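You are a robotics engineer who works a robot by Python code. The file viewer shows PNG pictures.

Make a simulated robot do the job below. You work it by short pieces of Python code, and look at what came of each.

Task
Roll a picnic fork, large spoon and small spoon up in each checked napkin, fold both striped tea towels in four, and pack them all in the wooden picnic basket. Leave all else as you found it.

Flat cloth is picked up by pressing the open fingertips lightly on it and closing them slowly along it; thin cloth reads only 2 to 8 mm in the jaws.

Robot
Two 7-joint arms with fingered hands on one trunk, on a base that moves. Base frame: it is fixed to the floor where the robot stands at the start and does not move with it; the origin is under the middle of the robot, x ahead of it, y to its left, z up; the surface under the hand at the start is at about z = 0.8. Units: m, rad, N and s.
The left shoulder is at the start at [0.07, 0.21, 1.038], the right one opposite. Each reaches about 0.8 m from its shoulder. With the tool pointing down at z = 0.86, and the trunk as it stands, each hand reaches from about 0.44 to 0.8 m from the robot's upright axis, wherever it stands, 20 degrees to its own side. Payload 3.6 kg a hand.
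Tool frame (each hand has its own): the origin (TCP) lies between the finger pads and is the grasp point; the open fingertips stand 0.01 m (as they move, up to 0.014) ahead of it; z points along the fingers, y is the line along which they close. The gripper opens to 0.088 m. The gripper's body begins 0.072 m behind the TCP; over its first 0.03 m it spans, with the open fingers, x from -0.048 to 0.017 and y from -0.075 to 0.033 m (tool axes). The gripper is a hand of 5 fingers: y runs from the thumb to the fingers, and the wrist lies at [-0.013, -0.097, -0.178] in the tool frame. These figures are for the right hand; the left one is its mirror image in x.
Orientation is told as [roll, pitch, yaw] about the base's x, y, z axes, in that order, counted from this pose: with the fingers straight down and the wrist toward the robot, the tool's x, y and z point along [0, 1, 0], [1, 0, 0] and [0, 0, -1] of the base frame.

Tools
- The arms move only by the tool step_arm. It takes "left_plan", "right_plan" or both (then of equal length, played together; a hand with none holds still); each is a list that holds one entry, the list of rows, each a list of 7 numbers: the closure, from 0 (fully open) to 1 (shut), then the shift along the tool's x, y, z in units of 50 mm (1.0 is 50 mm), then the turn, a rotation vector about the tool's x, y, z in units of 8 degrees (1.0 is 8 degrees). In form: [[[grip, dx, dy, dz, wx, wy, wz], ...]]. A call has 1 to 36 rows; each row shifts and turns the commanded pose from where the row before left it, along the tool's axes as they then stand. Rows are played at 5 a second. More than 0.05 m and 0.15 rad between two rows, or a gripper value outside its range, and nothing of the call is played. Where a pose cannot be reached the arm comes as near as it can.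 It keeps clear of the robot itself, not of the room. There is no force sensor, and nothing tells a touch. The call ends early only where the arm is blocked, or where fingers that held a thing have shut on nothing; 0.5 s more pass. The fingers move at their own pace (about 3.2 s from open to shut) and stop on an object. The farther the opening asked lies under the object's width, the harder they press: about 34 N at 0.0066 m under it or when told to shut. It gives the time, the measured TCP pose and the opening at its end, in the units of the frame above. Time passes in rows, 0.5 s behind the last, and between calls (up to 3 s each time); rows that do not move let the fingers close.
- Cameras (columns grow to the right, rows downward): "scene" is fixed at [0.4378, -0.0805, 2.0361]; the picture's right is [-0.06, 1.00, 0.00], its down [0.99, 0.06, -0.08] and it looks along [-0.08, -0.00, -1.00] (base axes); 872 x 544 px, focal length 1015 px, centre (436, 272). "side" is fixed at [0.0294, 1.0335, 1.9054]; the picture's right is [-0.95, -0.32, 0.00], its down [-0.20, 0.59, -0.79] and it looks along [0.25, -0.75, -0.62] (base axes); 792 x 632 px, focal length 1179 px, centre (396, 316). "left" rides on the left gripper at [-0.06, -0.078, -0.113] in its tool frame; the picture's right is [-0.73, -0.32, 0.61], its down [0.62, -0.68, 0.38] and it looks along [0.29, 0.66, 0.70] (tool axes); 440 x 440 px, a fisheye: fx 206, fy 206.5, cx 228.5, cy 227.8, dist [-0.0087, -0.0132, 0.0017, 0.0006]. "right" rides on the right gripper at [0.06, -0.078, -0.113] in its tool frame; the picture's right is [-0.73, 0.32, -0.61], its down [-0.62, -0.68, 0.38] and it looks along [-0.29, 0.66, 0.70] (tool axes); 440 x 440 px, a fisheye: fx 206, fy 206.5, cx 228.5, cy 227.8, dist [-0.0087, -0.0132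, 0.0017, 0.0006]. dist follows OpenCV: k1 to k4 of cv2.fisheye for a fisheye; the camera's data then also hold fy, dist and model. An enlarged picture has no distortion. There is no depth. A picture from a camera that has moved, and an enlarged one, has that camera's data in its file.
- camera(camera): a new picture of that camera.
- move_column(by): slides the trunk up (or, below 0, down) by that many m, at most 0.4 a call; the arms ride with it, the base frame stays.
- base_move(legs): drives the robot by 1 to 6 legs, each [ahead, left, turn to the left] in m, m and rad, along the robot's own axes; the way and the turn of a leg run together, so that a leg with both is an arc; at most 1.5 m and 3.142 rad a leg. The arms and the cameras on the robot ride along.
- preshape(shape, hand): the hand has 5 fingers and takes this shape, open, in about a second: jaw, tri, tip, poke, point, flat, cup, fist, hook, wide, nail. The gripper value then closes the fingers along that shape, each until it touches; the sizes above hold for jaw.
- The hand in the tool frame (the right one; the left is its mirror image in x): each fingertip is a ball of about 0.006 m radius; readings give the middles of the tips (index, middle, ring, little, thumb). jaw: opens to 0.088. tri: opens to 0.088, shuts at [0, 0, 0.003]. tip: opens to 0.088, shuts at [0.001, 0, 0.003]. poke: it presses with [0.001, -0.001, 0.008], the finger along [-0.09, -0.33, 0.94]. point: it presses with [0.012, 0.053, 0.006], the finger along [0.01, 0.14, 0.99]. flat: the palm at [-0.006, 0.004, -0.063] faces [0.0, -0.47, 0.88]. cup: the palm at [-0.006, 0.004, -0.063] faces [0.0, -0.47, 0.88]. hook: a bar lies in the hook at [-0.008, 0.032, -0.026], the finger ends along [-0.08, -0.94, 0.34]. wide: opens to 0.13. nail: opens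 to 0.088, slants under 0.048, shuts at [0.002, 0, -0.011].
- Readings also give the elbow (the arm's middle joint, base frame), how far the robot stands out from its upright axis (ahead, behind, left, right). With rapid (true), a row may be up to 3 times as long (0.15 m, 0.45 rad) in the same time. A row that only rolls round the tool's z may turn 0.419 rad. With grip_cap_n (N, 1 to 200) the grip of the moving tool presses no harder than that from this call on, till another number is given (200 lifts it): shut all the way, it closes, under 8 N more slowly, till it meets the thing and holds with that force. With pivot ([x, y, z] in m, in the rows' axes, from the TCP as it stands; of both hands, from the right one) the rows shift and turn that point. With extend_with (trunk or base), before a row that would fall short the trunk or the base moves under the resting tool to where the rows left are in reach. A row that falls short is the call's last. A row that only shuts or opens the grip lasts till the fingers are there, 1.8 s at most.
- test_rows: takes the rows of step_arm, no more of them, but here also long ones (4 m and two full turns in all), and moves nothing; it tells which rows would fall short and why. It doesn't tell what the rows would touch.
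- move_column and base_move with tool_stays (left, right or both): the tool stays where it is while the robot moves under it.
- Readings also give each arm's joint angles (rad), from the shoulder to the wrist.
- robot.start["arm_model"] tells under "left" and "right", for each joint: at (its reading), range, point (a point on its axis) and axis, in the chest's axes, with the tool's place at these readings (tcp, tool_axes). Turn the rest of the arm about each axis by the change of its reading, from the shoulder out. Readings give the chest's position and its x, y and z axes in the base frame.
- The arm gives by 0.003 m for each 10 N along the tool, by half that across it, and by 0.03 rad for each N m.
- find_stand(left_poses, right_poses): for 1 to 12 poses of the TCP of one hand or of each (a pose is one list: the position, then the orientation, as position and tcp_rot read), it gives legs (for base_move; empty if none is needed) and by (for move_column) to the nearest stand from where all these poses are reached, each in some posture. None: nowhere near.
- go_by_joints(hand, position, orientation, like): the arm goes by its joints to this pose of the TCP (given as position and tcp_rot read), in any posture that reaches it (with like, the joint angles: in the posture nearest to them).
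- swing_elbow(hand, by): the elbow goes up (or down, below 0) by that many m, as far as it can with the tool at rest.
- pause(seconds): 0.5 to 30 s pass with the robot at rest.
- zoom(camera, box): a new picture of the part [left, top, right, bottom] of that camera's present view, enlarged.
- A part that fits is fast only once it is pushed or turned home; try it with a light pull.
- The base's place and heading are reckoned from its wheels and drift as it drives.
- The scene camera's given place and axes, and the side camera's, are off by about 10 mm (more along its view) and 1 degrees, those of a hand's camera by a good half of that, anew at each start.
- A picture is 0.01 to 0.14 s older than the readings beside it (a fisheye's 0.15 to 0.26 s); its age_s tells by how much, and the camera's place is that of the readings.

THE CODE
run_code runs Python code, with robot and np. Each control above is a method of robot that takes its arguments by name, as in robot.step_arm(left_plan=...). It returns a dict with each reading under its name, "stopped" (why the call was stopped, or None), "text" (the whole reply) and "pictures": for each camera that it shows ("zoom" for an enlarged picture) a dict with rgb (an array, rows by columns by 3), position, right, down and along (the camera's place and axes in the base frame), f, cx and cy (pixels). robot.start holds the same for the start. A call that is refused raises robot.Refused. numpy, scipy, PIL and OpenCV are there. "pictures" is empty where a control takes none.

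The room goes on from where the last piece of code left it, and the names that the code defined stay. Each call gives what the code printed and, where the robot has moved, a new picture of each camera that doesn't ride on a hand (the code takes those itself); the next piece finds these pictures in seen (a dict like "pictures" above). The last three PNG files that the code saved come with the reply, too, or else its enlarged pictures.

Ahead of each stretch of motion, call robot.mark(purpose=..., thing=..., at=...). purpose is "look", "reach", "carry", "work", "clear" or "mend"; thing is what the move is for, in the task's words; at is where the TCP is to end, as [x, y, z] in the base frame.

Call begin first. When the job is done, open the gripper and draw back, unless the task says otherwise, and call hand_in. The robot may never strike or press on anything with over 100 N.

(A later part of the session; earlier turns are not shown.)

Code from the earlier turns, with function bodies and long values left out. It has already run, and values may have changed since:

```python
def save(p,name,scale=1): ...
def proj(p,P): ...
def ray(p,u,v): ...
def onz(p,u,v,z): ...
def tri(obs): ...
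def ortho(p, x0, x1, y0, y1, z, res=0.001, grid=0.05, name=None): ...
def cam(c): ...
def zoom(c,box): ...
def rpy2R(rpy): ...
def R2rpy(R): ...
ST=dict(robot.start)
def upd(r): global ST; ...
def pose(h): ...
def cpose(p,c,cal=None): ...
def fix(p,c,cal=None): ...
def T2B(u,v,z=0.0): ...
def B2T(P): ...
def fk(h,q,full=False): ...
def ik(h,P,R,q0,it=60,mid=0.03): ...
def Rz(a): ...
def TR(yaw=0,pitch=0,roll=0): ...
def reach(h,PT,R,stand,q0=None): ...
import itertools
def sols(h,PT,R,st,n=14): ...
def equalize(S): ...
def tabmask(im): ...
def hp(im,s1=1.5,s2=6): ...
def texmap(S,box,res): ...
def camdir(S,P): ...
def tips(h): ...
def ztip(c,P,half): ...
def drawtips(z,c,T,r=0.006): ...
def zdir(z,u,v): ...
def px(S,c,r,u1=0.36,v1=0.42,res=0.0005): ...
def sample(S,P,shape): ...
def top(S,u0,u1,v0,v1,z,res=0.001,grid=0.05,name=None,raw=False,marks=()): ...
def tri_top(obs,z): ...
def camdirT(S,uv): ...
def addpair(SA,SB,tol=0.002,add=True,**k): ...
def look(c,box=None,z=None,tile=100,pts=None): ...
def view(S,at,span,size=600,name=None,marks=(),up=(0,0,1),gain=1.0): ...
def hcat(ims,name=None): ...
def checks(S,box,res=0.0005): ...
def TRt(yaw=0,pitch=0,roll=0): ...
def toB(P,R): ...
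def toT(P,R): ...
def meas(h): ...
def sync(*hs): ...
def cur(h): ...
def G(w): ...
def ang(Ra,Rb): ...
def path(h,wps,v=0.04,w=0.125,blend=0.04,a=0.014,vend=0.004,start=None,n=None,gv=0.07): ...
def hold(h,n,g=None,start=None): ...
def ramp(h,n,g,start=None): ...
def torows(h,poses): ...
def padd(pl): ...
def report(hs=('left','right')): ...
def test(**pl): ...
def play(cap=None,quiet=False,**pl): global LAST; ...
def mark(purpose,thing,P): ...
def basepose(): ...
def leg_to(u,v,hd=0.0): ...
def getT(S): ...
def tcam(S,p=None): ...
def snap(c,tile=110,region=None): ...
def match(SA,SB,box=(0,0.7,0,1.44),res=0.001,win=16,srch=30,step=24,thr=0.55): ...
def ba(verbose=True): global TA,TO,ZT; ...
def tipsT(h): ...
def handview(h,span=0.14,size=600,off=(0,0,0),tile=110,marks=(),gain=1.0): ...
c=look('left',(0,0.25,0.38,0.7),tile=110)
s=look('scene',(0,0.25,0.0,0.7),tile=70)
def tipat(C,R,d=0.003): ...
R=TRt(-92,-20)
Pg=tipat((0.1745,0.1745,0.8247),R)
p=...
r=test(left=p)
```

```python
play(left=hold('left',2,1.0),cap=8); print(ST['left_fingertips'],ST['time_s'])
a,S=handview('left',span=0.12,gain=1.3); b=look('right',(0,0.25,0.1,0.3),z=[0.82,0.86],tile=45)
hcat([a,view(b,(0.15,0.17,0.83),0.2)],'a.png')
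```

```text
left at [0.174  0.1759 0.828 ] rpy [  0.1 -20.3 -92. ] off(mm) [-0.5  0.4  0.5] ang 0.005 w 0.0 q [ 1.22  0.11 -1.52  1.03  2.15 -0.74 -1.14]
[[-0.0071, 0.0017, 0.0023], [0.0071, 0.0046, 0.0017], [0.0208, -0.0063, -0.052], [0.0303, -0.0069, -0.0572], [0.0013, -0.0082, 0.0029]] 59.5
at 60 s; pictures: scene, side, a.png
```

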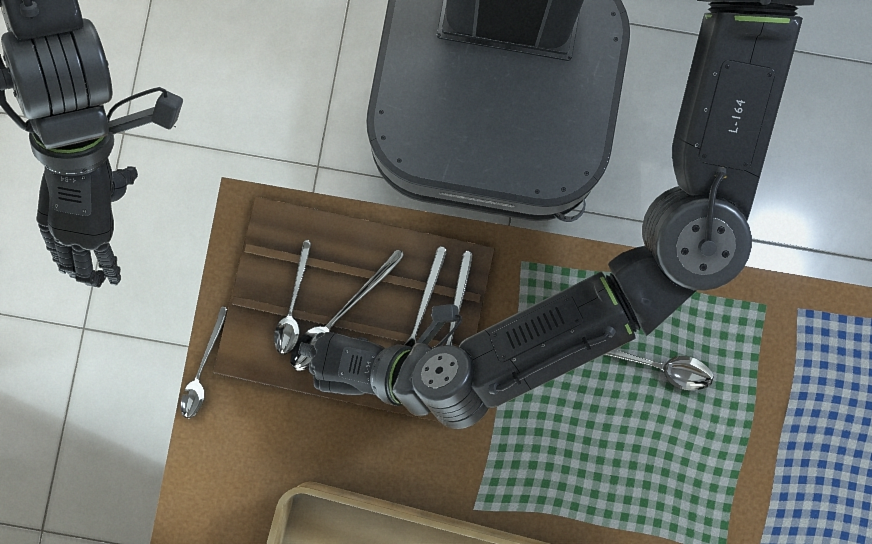

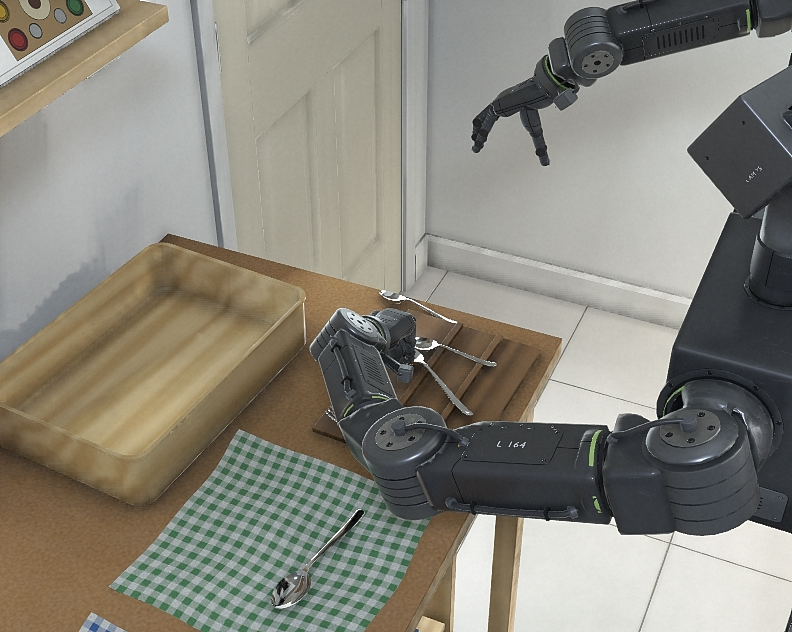

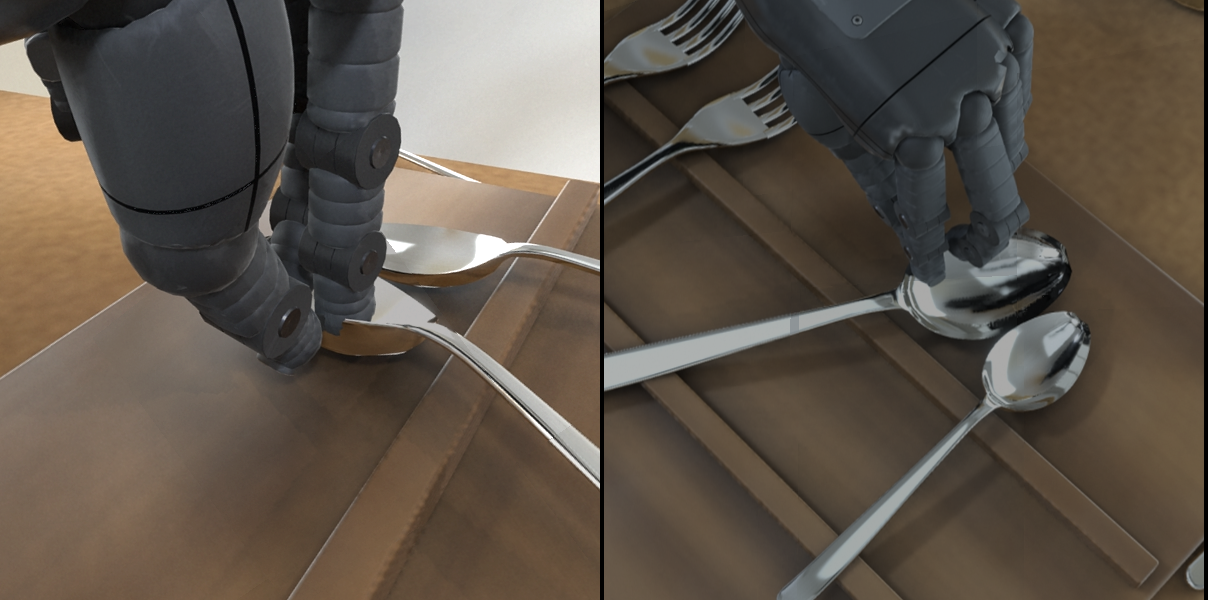

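```python
mark('carry','large spoon',(0.105,0.925,0.825))
P=cur('left')[0]
play(left=path('left',[(P+[0,0.004,0.04],None,1.0)],v=0.008)); print(ST['left_fingertips'],ST['time_s'])
P=meas('left')[0]; pts=P+np.array(list(itertools.product([-0.15,-0.05,0.06],[-0.04,0.07],[-0.05,0.02])))
b=look('right',pts=pts,tile=50); c=look('left',pts=pts,tile=120)
hcat([view(b,P-[0.04,0,0],0.25),view(c,P-[0.03,0,0],0.28,gain=1.3)],'a.png')
```

```text
left at [0.1741 0.1796 0.8675] rpy [  0.1 -20.3 -92. ] off(mm) [-0.5  0.1 -0. ] ang 0.005 w 0.0 q [ 1.29  0.16 -1.51  1.12  2.13 -0.75 -1.04]
[[-0.0088, 0.0025, 0.0043], [0.007, 0.0045, 0.0036], [0.0222, -0.0035, -0.0548], [0.0319, -0.0047, -0.0587], [-0.0012, -0.0093, 0.0017]] 61.2
at 61 s; pictures: scene, side, a.png
```

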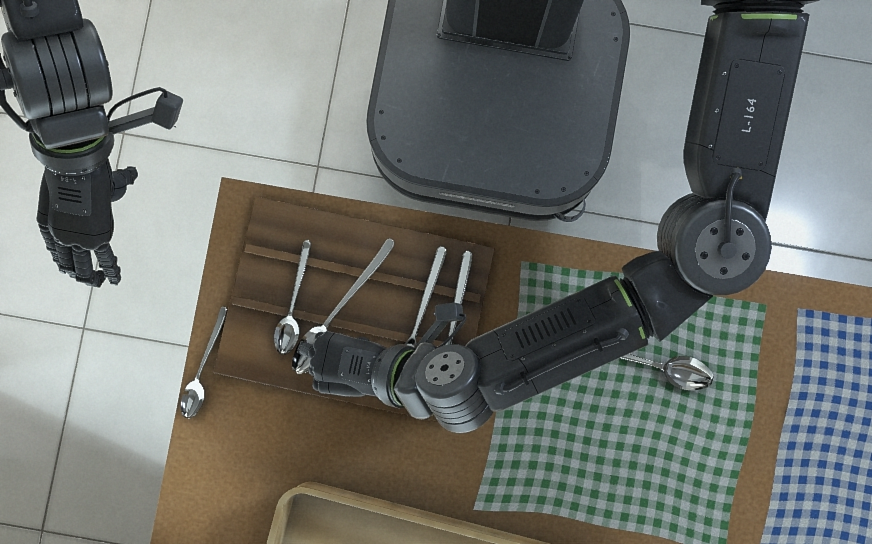

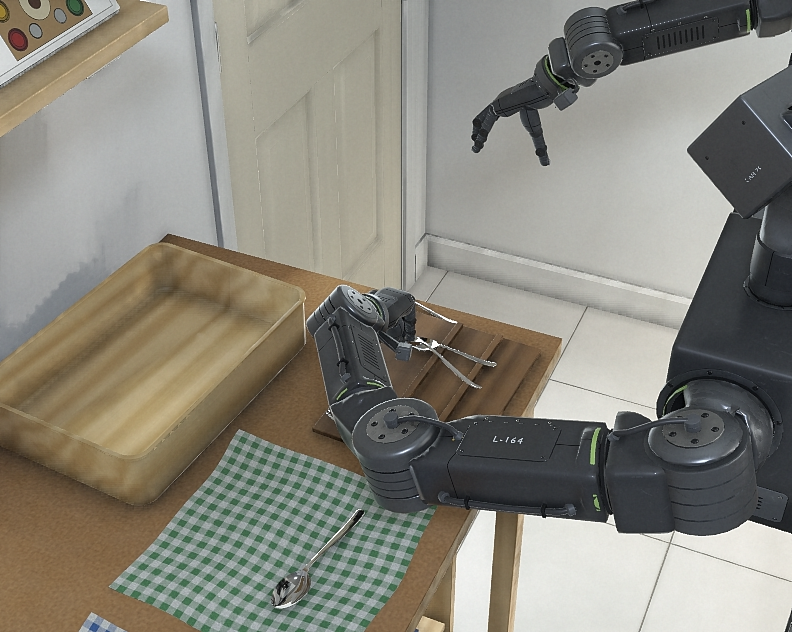

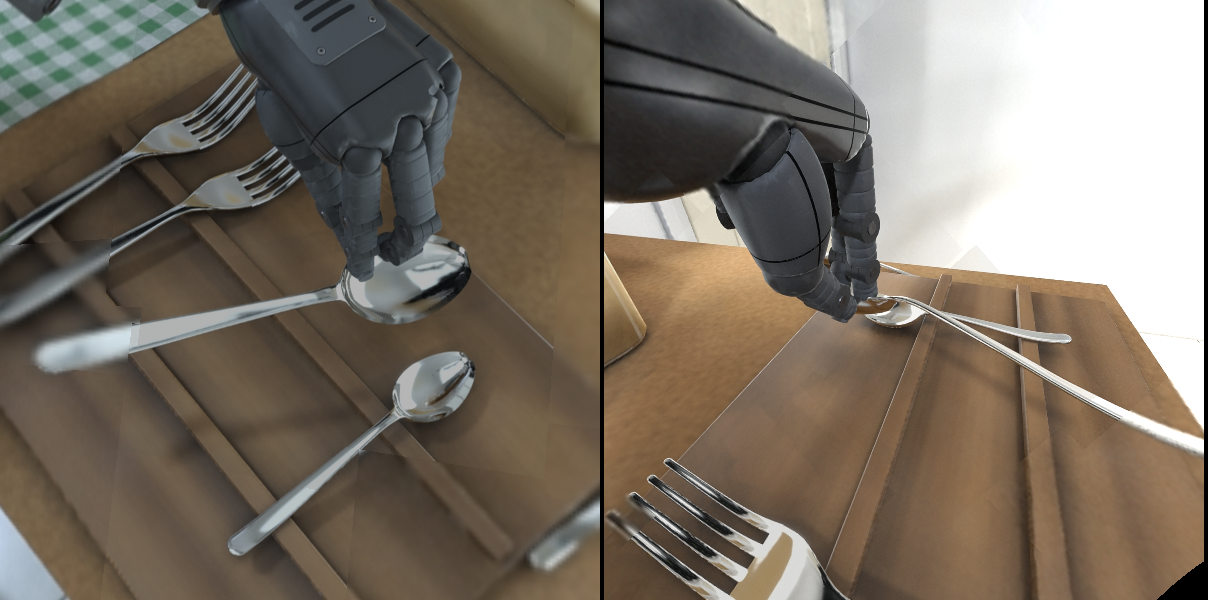

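```python
R=TRt(24,-20)
p=path('left',[((0.175,0.22,0.885),TRt(-86,-20),1.0),((0.15,0.62,0.885),TRt(-20,-20),1.0),((0.095,0.928,0.872),R,1.0),((0.093,0.928,0.829),R,1.0,0.015)],v=0.042)
r=test(left=p)
if 'every row' in r['text']:
    play(left=p,cap=8); print(ST['left_fingertips'],ST['time_s'])
    c=look('left',(-0.02,0.25,0.72,1.03),z=[0.80,0.83],tile=120)
    hcat([top(c,-0.02,0.23,0.72,1.03,0.818,res=0.0005),view(c,(0.1,0.89,0.815),0.28)],'a.png')
```

```text
test n=23: every row is in reach
left fingertips at the last pose, as now bent (base frame): [[0.434, 0.549, 0.824], [0.43, 0.564, 0.826], [0.399, 0.57, 0.877], [0.394, 0.578, 0.881], [0.421, 0.552, 0.823]]
left at [0.0932 0.9283 0.8271] rpy [ -0.3 -19.7  23.9] off(mm) [ 0.2  0.3 -1.9] ang 0.008 w 0.0008 q [ 1.28  1.68 -1.83  1.66  0.2  -0.33  1.57]
[[-0.0072, 0.0041, 0.0038], [0.0086, 0.0047, 0.0012], [0.0222, -0.0035, -0.0548], [0.0319, -0.0047, -0.0587], [-0.0006, -0.0075, 0.0019]] 67.1
at 67 s; pictures: scene, side, a.png
```

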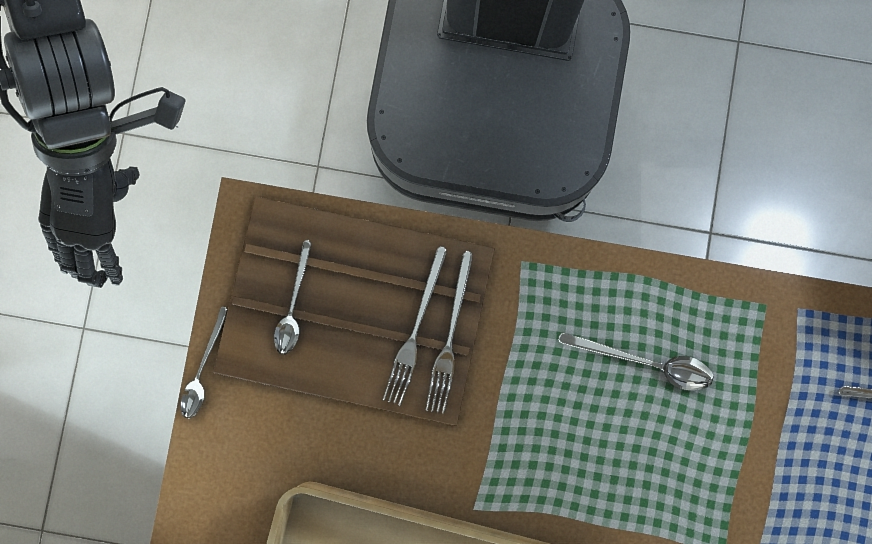

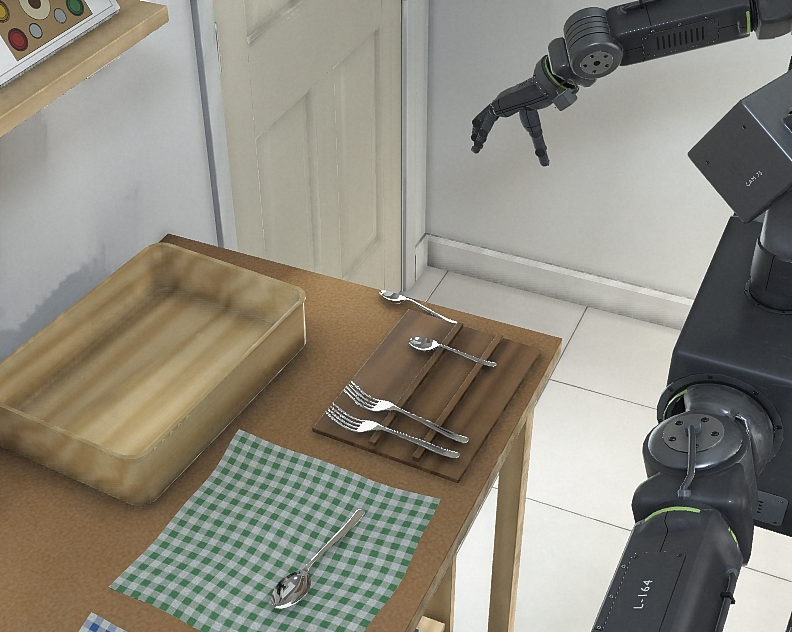

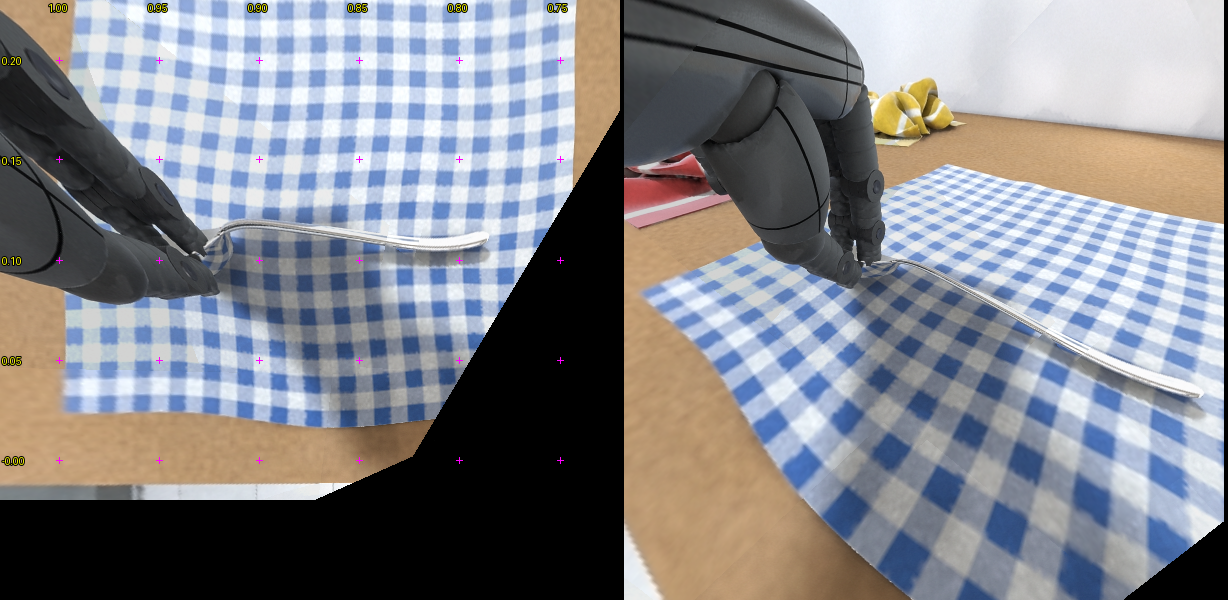

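```python
p=path('left',[((0.093,0.928,0.8255),None,1.0)],v=0.004)
p+=ramp('left',3,G(0.022),start=p[-1])
play(left=p,quiet=True)
R=TRt(-92,0,25); Pg=tipat((0.132,0.3175,0.8212),R)
mark('clear','large spoon',(0.088,0.92,0.88))
p=path('left',[((0.086,0.926,0.85),None,G(0.026),0.012),((0.09,0.90,0.89),TRt(15,-15),G(0.024))],v=0.03,blend=0.015,vend=0.02)
play(left=p,quiet=True)
cB=look('left',(-0.02,0.25,0.72,1.03),z=[0.80,0.83],tile=120)
mark('reach','picnic fork',Pg)
p=path('left',[((0.125,0.38,0.90),TRt(-80,0,20),G(0.022)),(Pg+[-0.006,0,0.04],R,G(0.022)),(Pg,R,G(0.022),0.01)],v=0.045,blend=0.03)
r=test(left=p)
if 'every row' in r['text']:
    play(left=p,cap=5); print(ST['left_fingertips'])
    a,S=handview('left',span=0.08,gain=1.3); b=look('right',(0.05,0.2,0.27,0.36),z=[0.82,0.86],tile=45)
    hcat([top(cB,-0.02,0.23,0.72,1.03,0.812,res=0.0006),a,view(b,(0.135,0.317,0.83),0.12)],'a.png')
```

```text
test n=22: every row is in reach
left fingertips at the last pose, as now bent (base frame): [[0.389, -0.073, 0.817], [0.402, -0.075, 0.823], [0.396, -0.049, 0.875], [0.403, -0.049, 0.884], [0.4, -0.037, 0.822]]
left at [0.1304 0.317  0.8237] rpy [ 25.3  -0.2 -92. ] off(mm) [-0.3 -0.6 -0.2] ang 0.006 w 0.0216 q [ 1.15  0.6  -1.48  1.87  1.03 -0.78 -0.42]
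[[-0.0076, 0.018, 0.0043], [0.0072, 0.0172, 0.0039], [0.0212, -0.0053, -0.0462], [0.0309, -0.0066, -0.0517], [0.0003, -0.0183, 0.0024]]
at 76 s; pictures: scene, side, a.png
```

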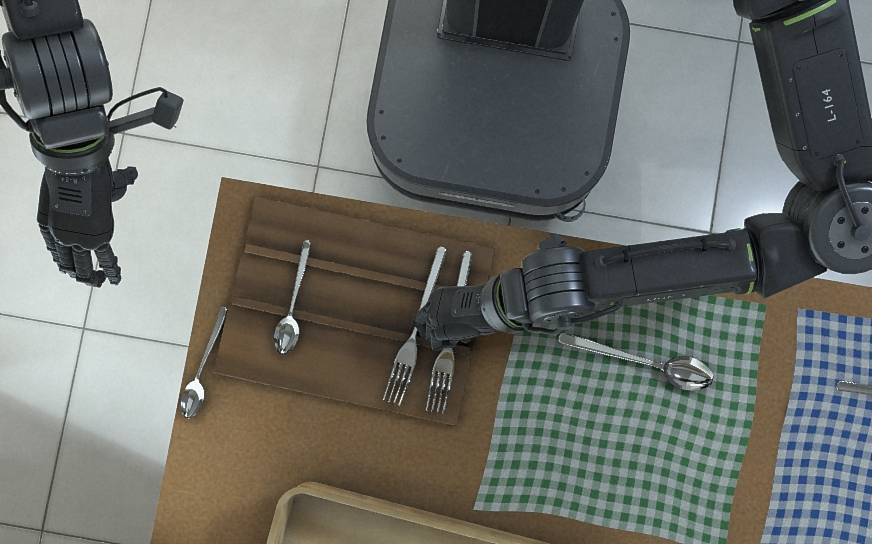

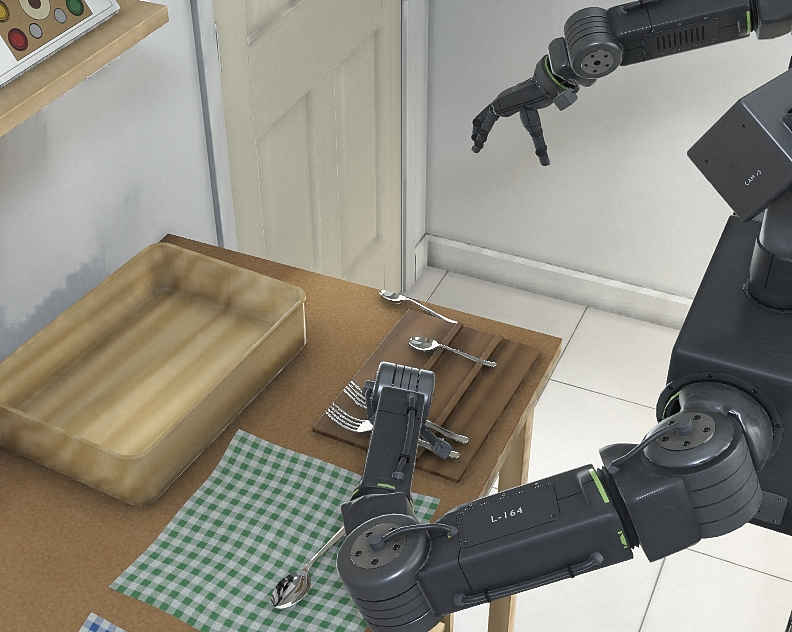

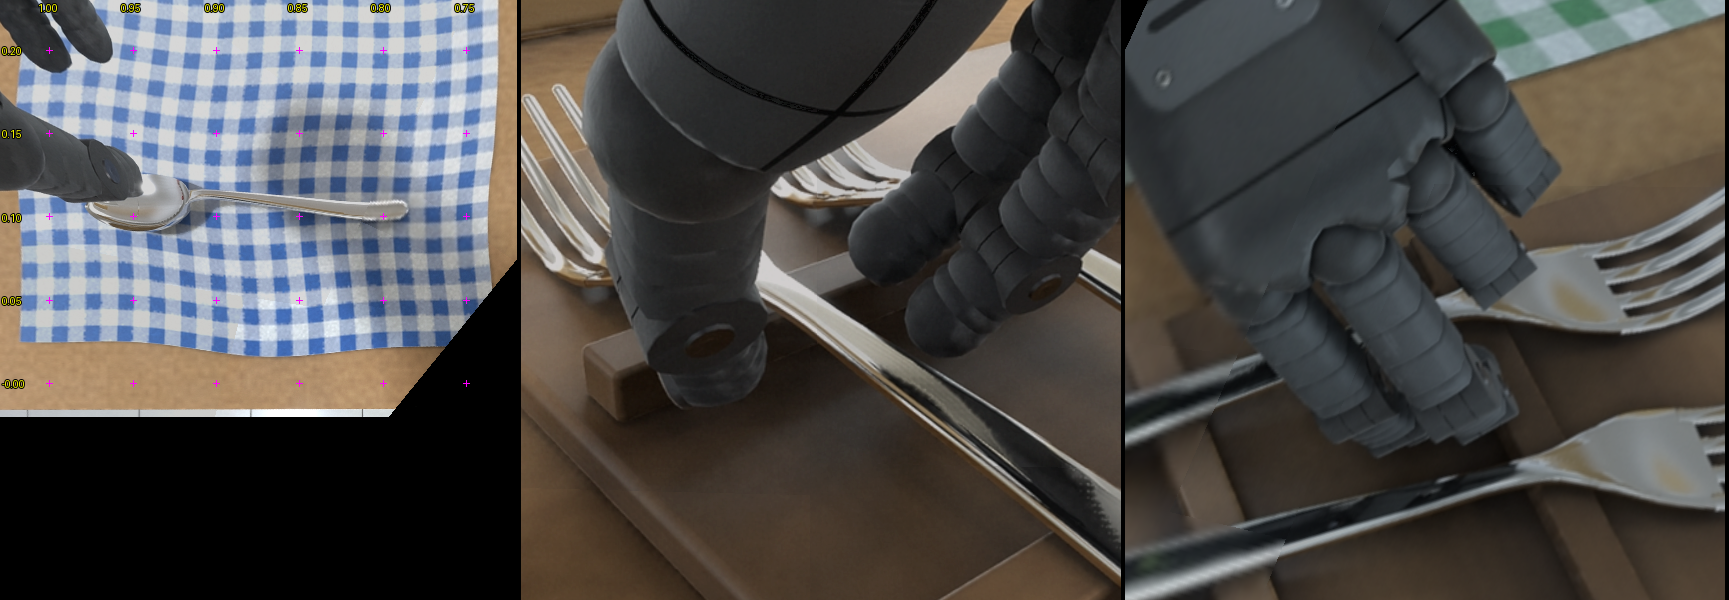

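```python
play(left=hold('left',2,G(0.001)),cap=5); print(ST['left_fingertips'],ST['time_s'])
a,S=handview('left',span=0.08,gain=1.3)
mark('carry','picnic fork',(0.105,0.89,0.83))
P=cur('left')[0]
play(left=path('left',[(P+[0,0,0.012],None,None),(P+[0,0.002,0.035],TRt(-92,0,15),None)],v=0.008)); print(ST['left_fingertips'],ST['time_s'])
P=meas('left')[0]; pts=P+np.array(list(itertools.product([-0.11,0,0.1],[-0.03,0.03],[-0.04,0.02])))
b=look('right',pts=pts,tile=50); c=look('left',pts=pts,tile=120)
hcat([a,view(b,P,0.22),view(c,P,0.24,gain=1.3)],'a.png')
```

```text
left at [0.1304 0.3169 0.824 ] rpy [ 25.3  -0.2 -92. ] off(mm) [-0.4 -0.7  0.1] ang 0.006 w 0.0011 q [ 1.15  0.6  -1.48  1.87  1.03 -0.78 -0.42]
[[-0.0084, 0.006, 0.0046], [0.0066, 0.0053, 0.0022], [0.0209, -0.0069, -0.0508], [0.03, -0.0069, -0.0556], [0.0, -0.0091, 0.0027]] 77.8
left at [0.1303 0.3192 0.8582] rpy [ 14.8  -0.1 -92. ] off(mm) [-0.4 -0.4 -0.7] ang 0.004 w 0.0006 q [ 1.24  0.58 -1.42  1.8   1.36 -0.91 -0.52]
[[-0.0078, 0.0048, 0.0042], [0.0066, 0.0053, 0.0022], [0.0208, -0.0046, -0.0528], [0.0305, -0.0054, -0.0576], [0.0006, -0.009, 0.0014]] 79.5
at 79 s; pictures: scene, side, a.png
```

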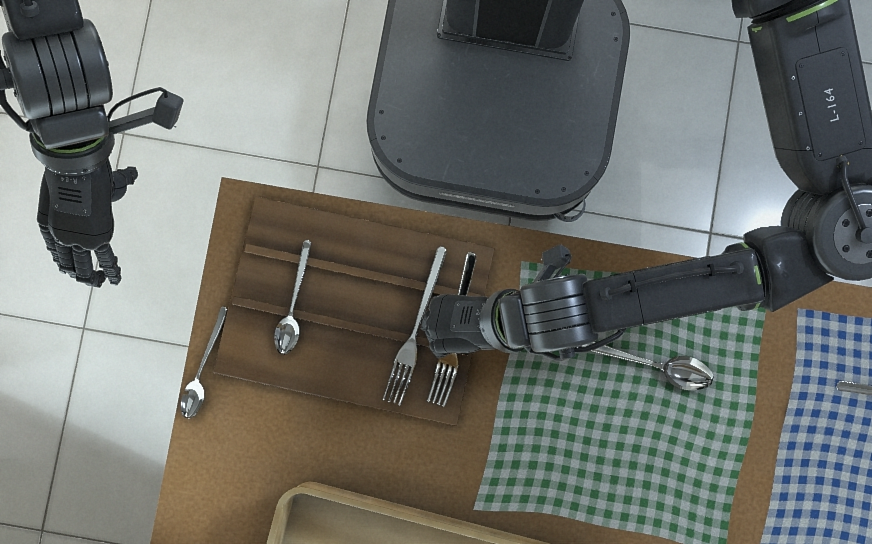

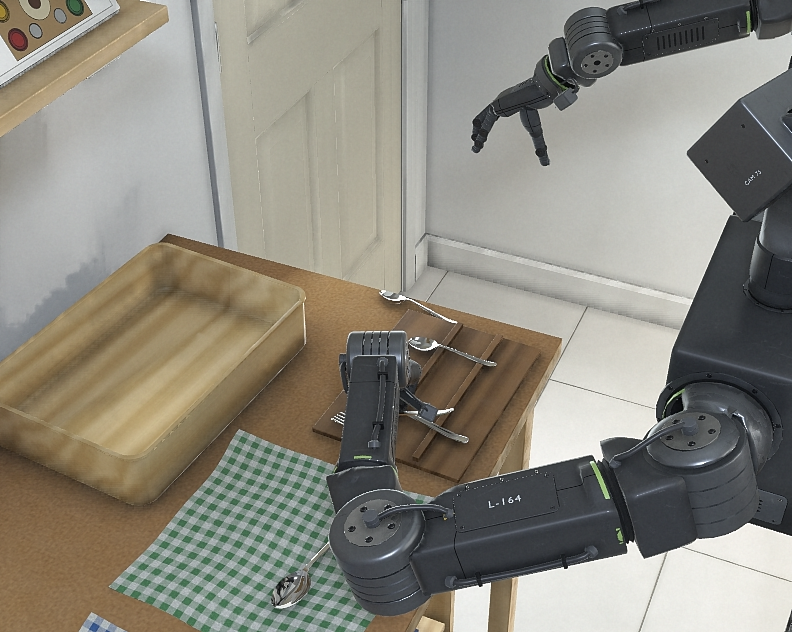

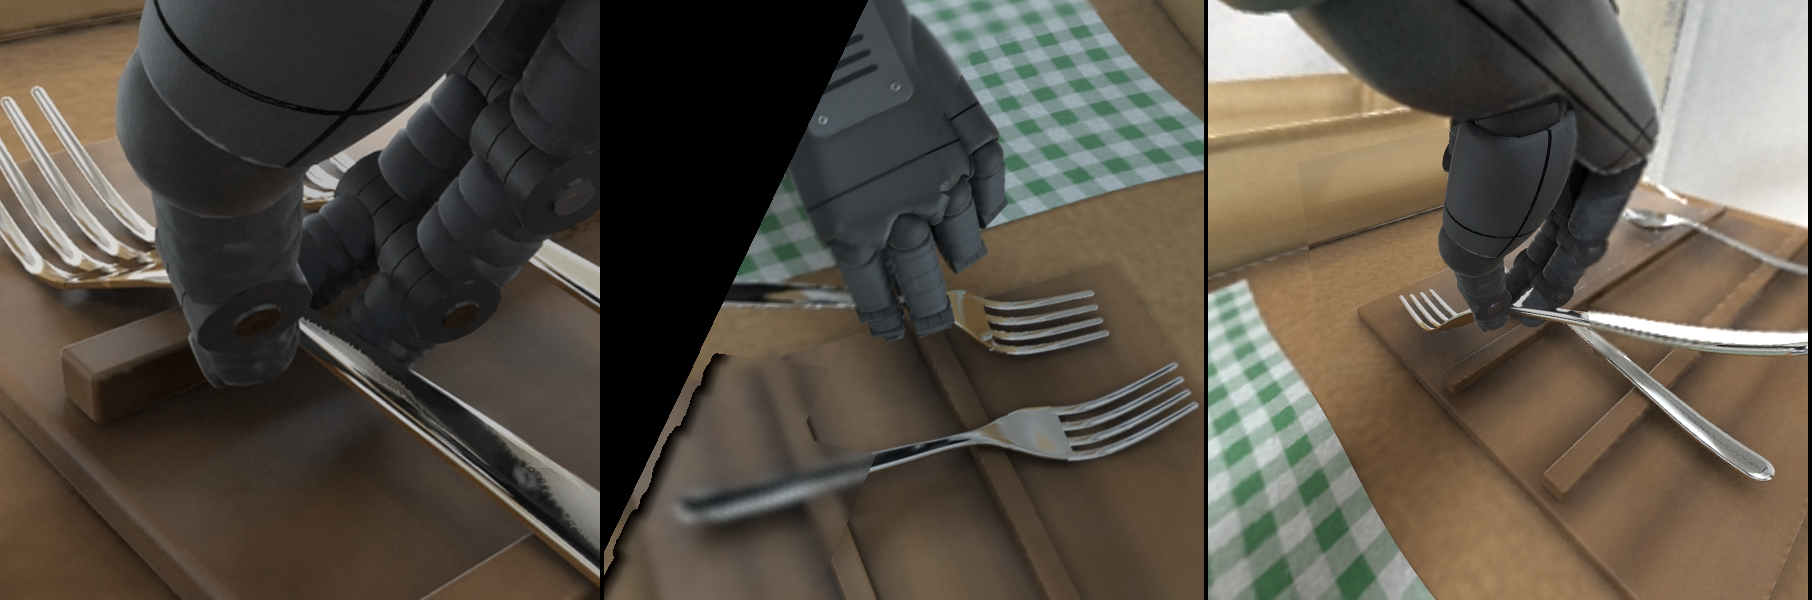

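```python
s=look('scene',(0,0.25,0.27,0.37),tile=50); d=look('side',(0.15,0.25,0.28,0.36),tile=40); b=look('right',(0.14,0.25,0.28,0.36),z=[0.81,0.84],tile=40); c=look('left',(0.14,0.25,0.28,0.36),z=[0.81,0.84],tile=70)
hcat([top(S,0.13,0.25,0.26,0.37,0.81,res=0.00025,grid=0.02) for S in(s,d,b,c)],'a.png')
```

```text
at 79 s; pictures: a.png
```

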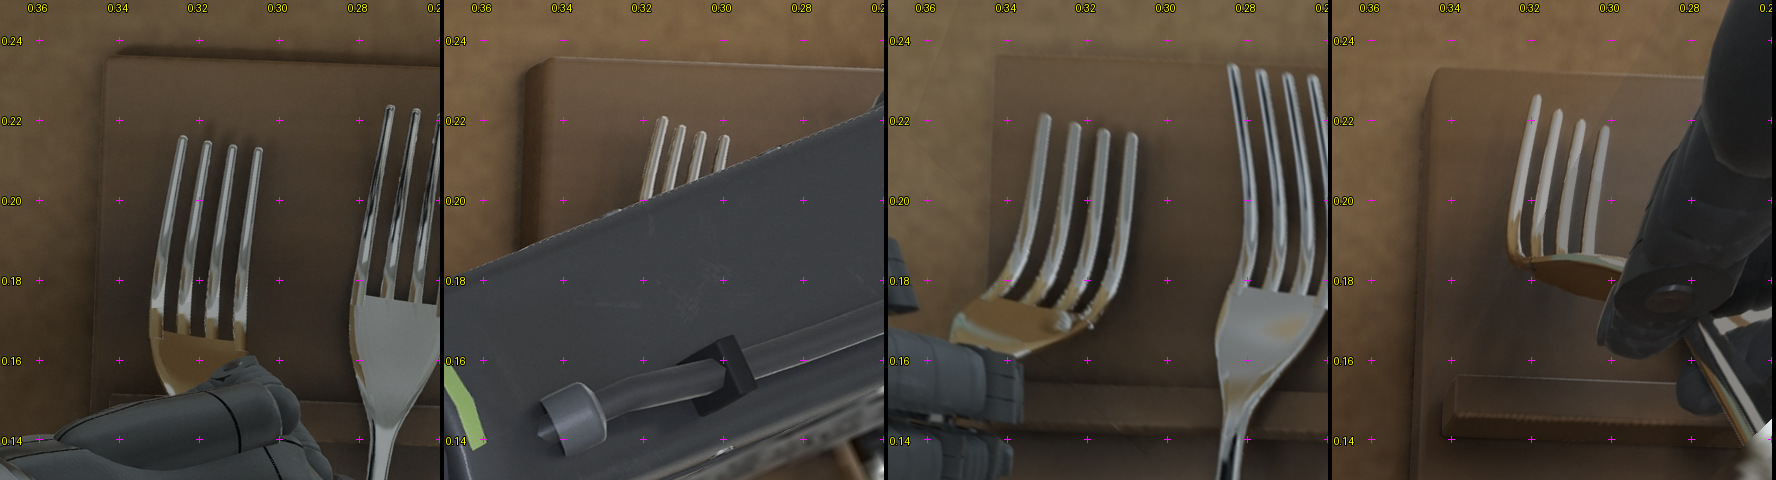

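```python
R=TRt(0,0,22)
p=path('left',[((0.130,0.33,0.882),TRt(-90,0,22),None,0.012),((0.125,0.60,0.885),TRt(-45,0,22),None),((0.108,0.886,0.88),R,None),((0.108,0.886,0.858),R,None,0.012)],v=0.036,a=0.008)
r=test(left=p)
if 'every row' in r['text']:
    play(left=p); print(ST['left_fingertips'],ST['time_s'])
    c=look('left',(-0.02,0.25,0.72,1.03),z=[0.80,0.88],tile=120)
    hcat([view(c,(0.108,0.886,0.84),0.28)],'a.png')
```

```text
test n=23: every row is in reach
left fingertips at the last pose, as now bent (base frame): [[0.442, 0.506, 0.85], [0.443, 0.519, 0.856], [0.433, 0.512, 0.913], [0.433, 0.519, 0.921], [0.429, 0.515, 0.855]]
left at [0.1084 0.8865 0.8565] rpy [21.7  0.  -0.1] off(mm) [ 0.4  0.5 -1.5] ang 0.005 w 0.0 q [ 0.97  1.58 -1.27  1.72  0.93 -0.73  0.36]
[[-0.0083, 0.0049, 0.0027], [0.0066, 0.0053, 0.0022], [0.0208, -0.0046, -0.0528], [0.0305, -0.0054, -0.0576], [0.0, -0.0085, 0.0027]] 85.3
at 85 s; pictures: scene, side, a.png
```

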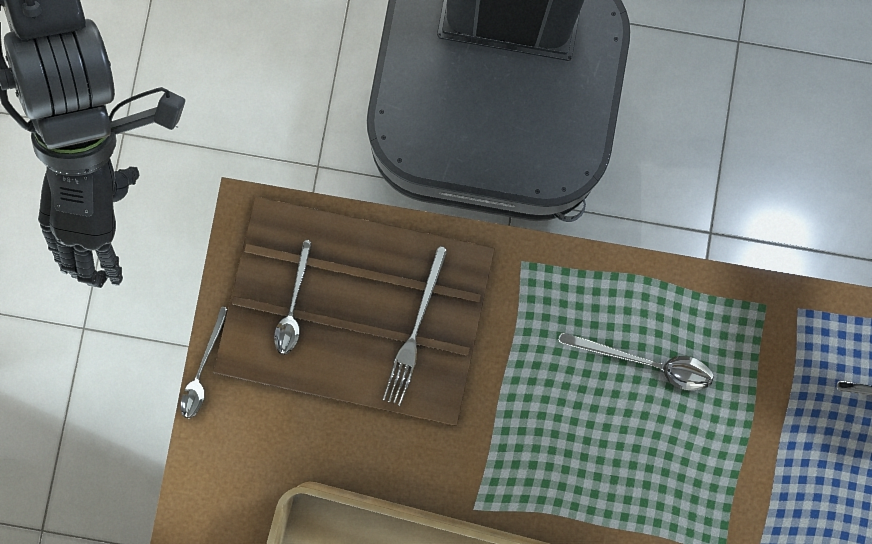

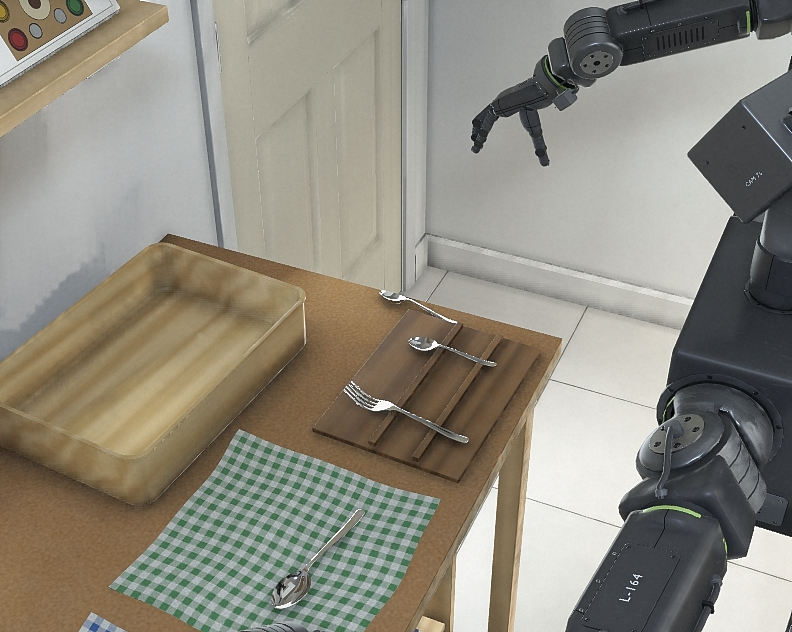

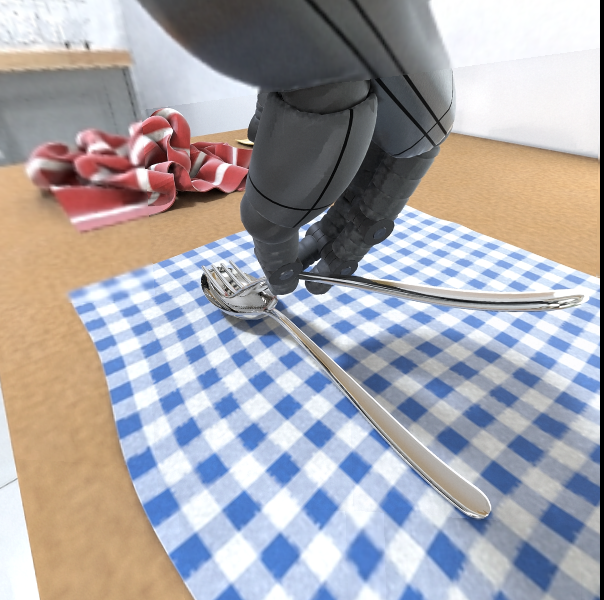

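```python
p=path('left',[((0.108,0.887,0.8315),TRt(0,0,6),None)],v=0.007)
p+=ramp('left',3,G(0.018),start=p[-1])
play(left=p,quiet=True)
mark('clear','picnic fork',(0.105,0.87,0.89))
play(left=path('left',[((0.108,0.885,0.855),None,G(0.022),0.012),((0.108,0.86,0.89),TRt(-8,0,3),G(0.022))],v=0.03,blend=0.015,vend=0.02))
cB=look('left',(-0.02,0.25,0.72,1.03),z=[0.80,0.83],tile=120); s=look('scene',(0.03,0.22,0.08,0.32),tile=50)
hcat([view(cB,(0.105,0.88,0.815),0.26),top(s,0.02,0.24,0.08,0.32,0.8235,res=0.0004,grid=0.02)],'a.png')
```

```text
left at [0.108  0.8603 0.8885] rpy [ 2.9 -0.1 -7.9] off(mm) [ 0.   0.3 -1.5] ang 0.003 w 0.0199 q [ 1.    1.61 -1.19  1.6   1.66 -0.74 -0.21]
at 89 s; pictures: scene, side, a.png
```

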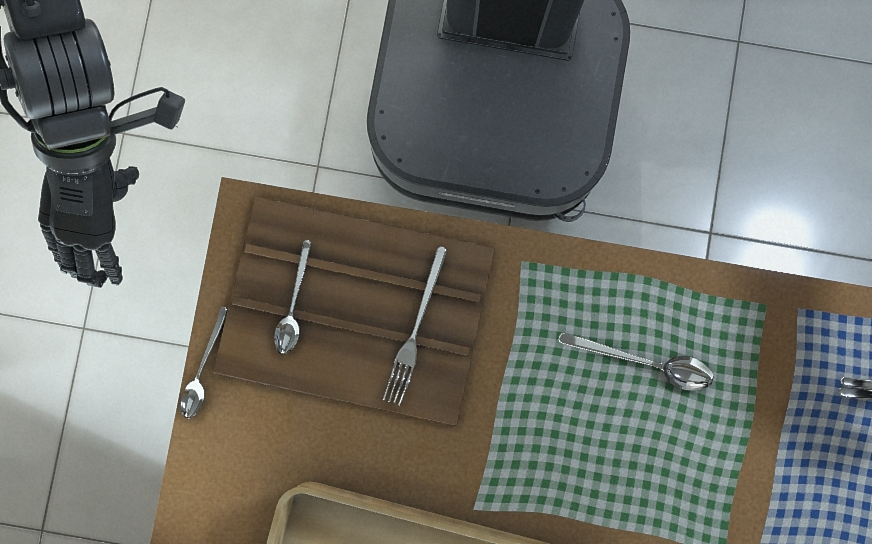

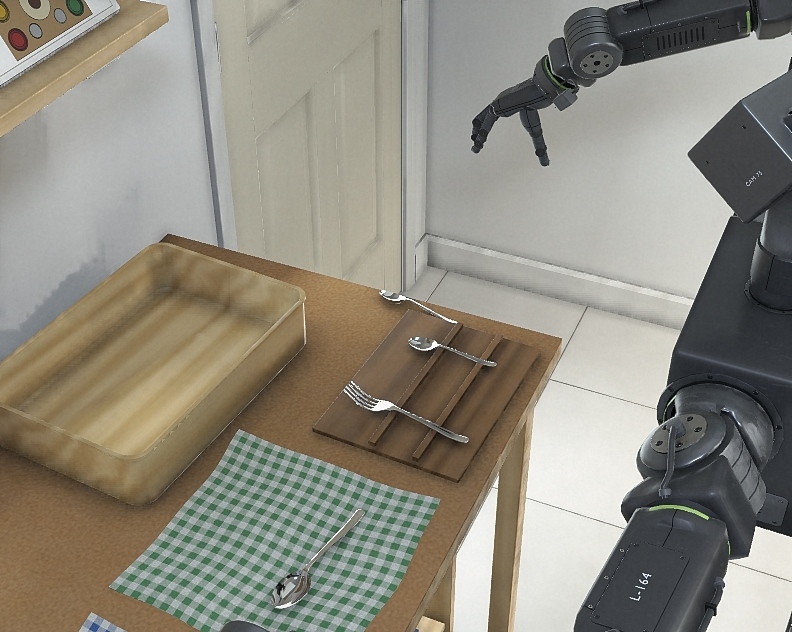

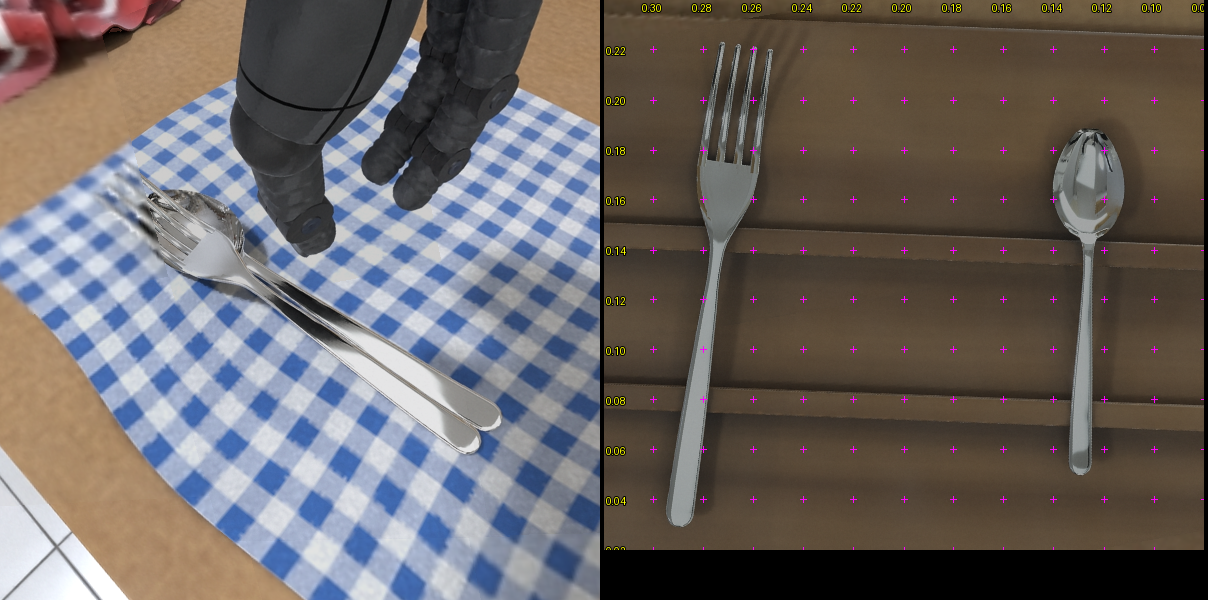

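```python
sync('left')
R=TRt(-91,-20); Pg=tipat((0.1625,0.133,0.8222),R)
mark('reach','small spoon',Pg)
p=path('left',[((0.14,0.22,0.895),TRt(-82,-16),G(0.025)),(Pg+[0,0.002,0.04],R,G(0.025)),(Pg,R,G(0.025),0.01)],v=0.046,blend=0.03)
r=test(left=p)
if 'every row' in r['text']:
    play(left=p,cap=8); print(ST['left_fingertips'])
    a,S=handview('left',span=0.09,gain=1.3); b=look('right',(0.05,0.22,0.08,0.18),z=[0.82,0.86],tile=45)
    hcat([a,view(b,(0.16,0.13,0.83),0.12)],'a.png')
```

```text
test n=23: every row is in reach
left fingertips at the last pose, as now bent (base frame): [[0.397, -0.257, 0.827], [0.411, -0.26, 0.827], [0.43, -0.223, 0.866], [0.441, -0.221, 0.872], [0.409, -0.227, 0.817]]
left at [0.1613 0.1332 0.8255] rpy [ -0.2 -19.9 -91.1] off(mm) [-1.2 -0.8  0.5] ang 0.004 w 0.0232 q [ 1.06 -0.03 -1.2   0.99  1.7  -0.86 -0.97]
[[-0.0082, 0.0183, 0.0041], [0.0084, 0.0178, 0.0034], [0.0213, -0.0059, -0.0451], [0.0306, -0.0072, -0.0524], [0.0002, -0.0192, 0.003]]
at 95 s; pictures: scene, side, a.png
```

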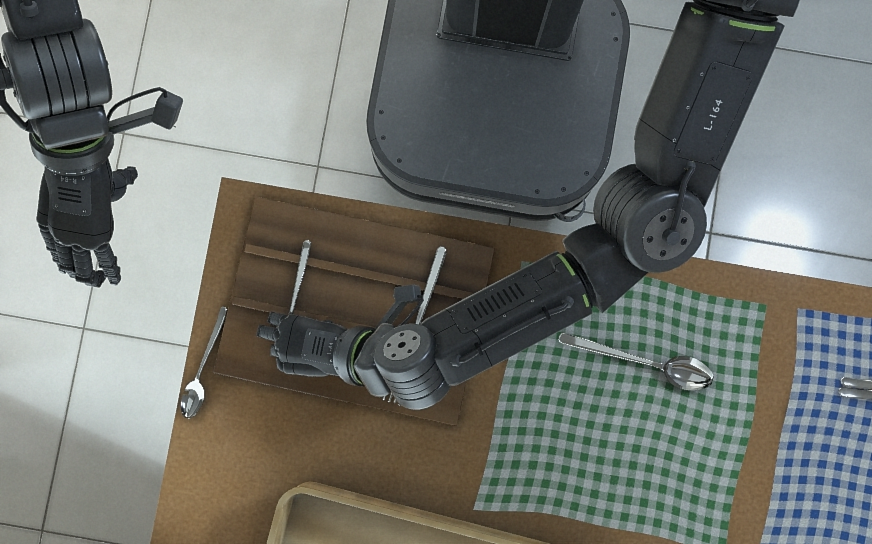

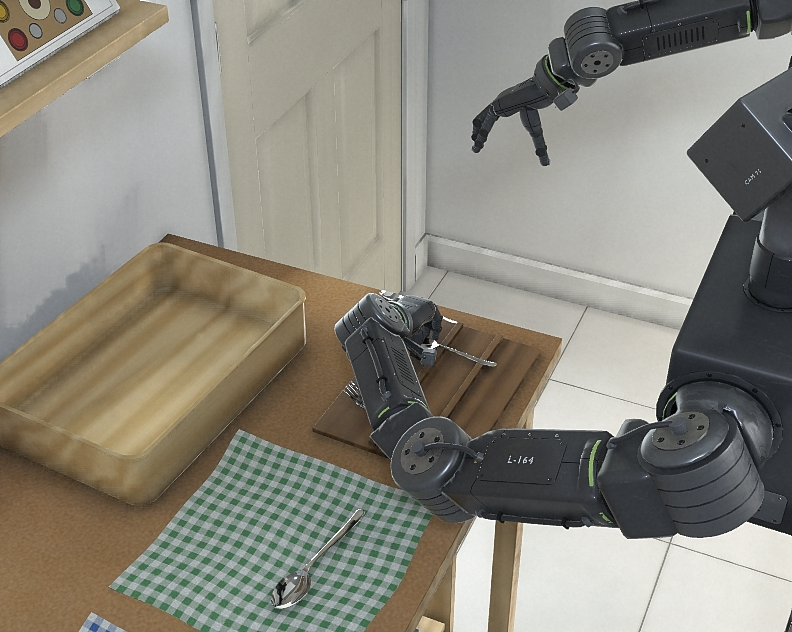

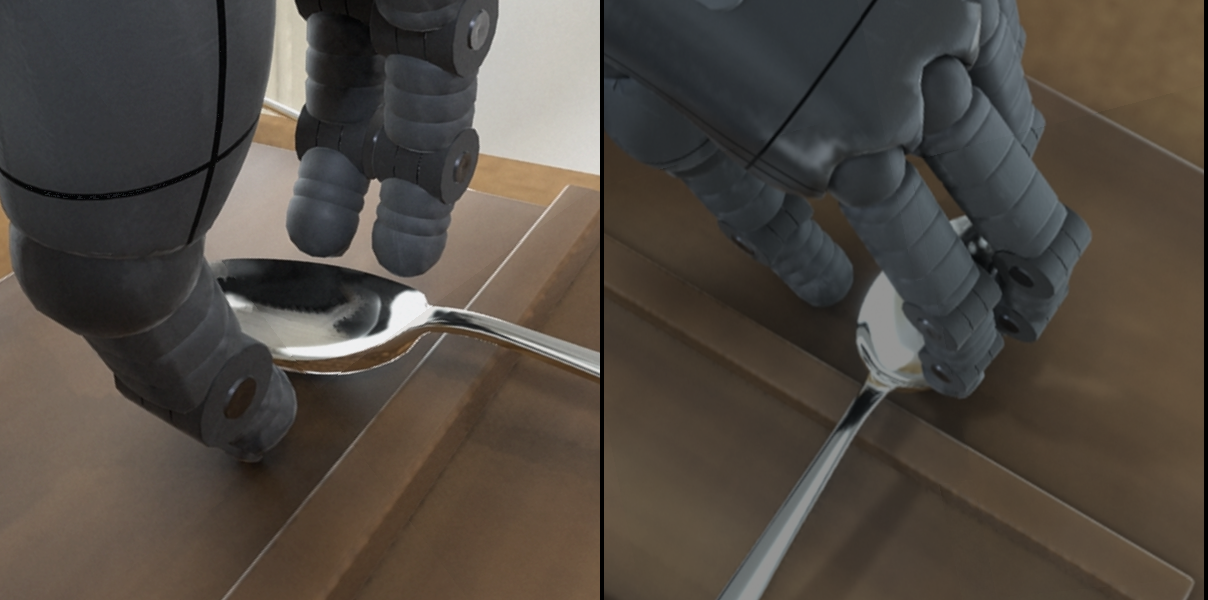

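```python
P=cur('left')[0]
p=path('left',[(P+[0.001,0.001,-0.0032],None,G(0.006))],v=0.003,n=5)
p+=[(p[-1][0],p[-1][1],1.0)]*2
play(left=p,cap=8); print(ST['left_fingertips'],ST['time_s'])
a,S=handview('left',span=0.09,gain=1.3)
mark('carry','small spoon',(0.105,0.88,0.83))
P=cur('left')[0]
play(left=path('left',[(P+[0,0.004,0.04],None,1.0)],v=0.009)); print(ST['left_fingertips'],ST['time_s'])
P=meas('left')[0]; pts=P+np.array(list(itertools.product([-0.12,-0.05,0.04],[-0.04,0.05],[-0.05,0.02])))
b=look('right',pts=pts,tile=50); c=look('left',pts=pts,tile=120)
hcat([a,view(b,P-[0.04,0,0],0.2),view(c,P-[0.03,0,0],0.22,gain=1.3)],'a.png')
```

```text
left at [0.1621 0.1342 0.8233] rpy [ -0.3 -19.9 -90.9] off(mm) [-1.4 -0.8  1.5] ang 0.005 w 0.0059 q [ 1.05 -0.03 -1.19  0.98  1.71 -0.86 -0.98]
[[-0.0076, 0.0074, 0.0023], [0.0074, 0.0077, 0.0015], [0.0215, -0.0062, -0.0537], [0.0303, -0.0063, -0.0582], [-0.0002, -0.0046, 0.0015]] 97.8
left at [0.1622 0.1389 0.8619] rpy [ -0.3 -19.8 -91.1] off(mm) [-1.3 -0.1  0.1] ang 0.006 w 0.0025 q [ 1.12  0.02 -1.22  1.08  1.72 -0.88 -0.88]
[[-0.0073, 0.0056, 0.0029], [0.0073, 0.0069, 0.0036], [0.0209, -0.0041, -0.0546], [0.0307, -0.0042, -0.0594], [-0.0005, -0.0044, 0.0016]] 99.5
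at 100 s; pictures: scene, side, a.png
```

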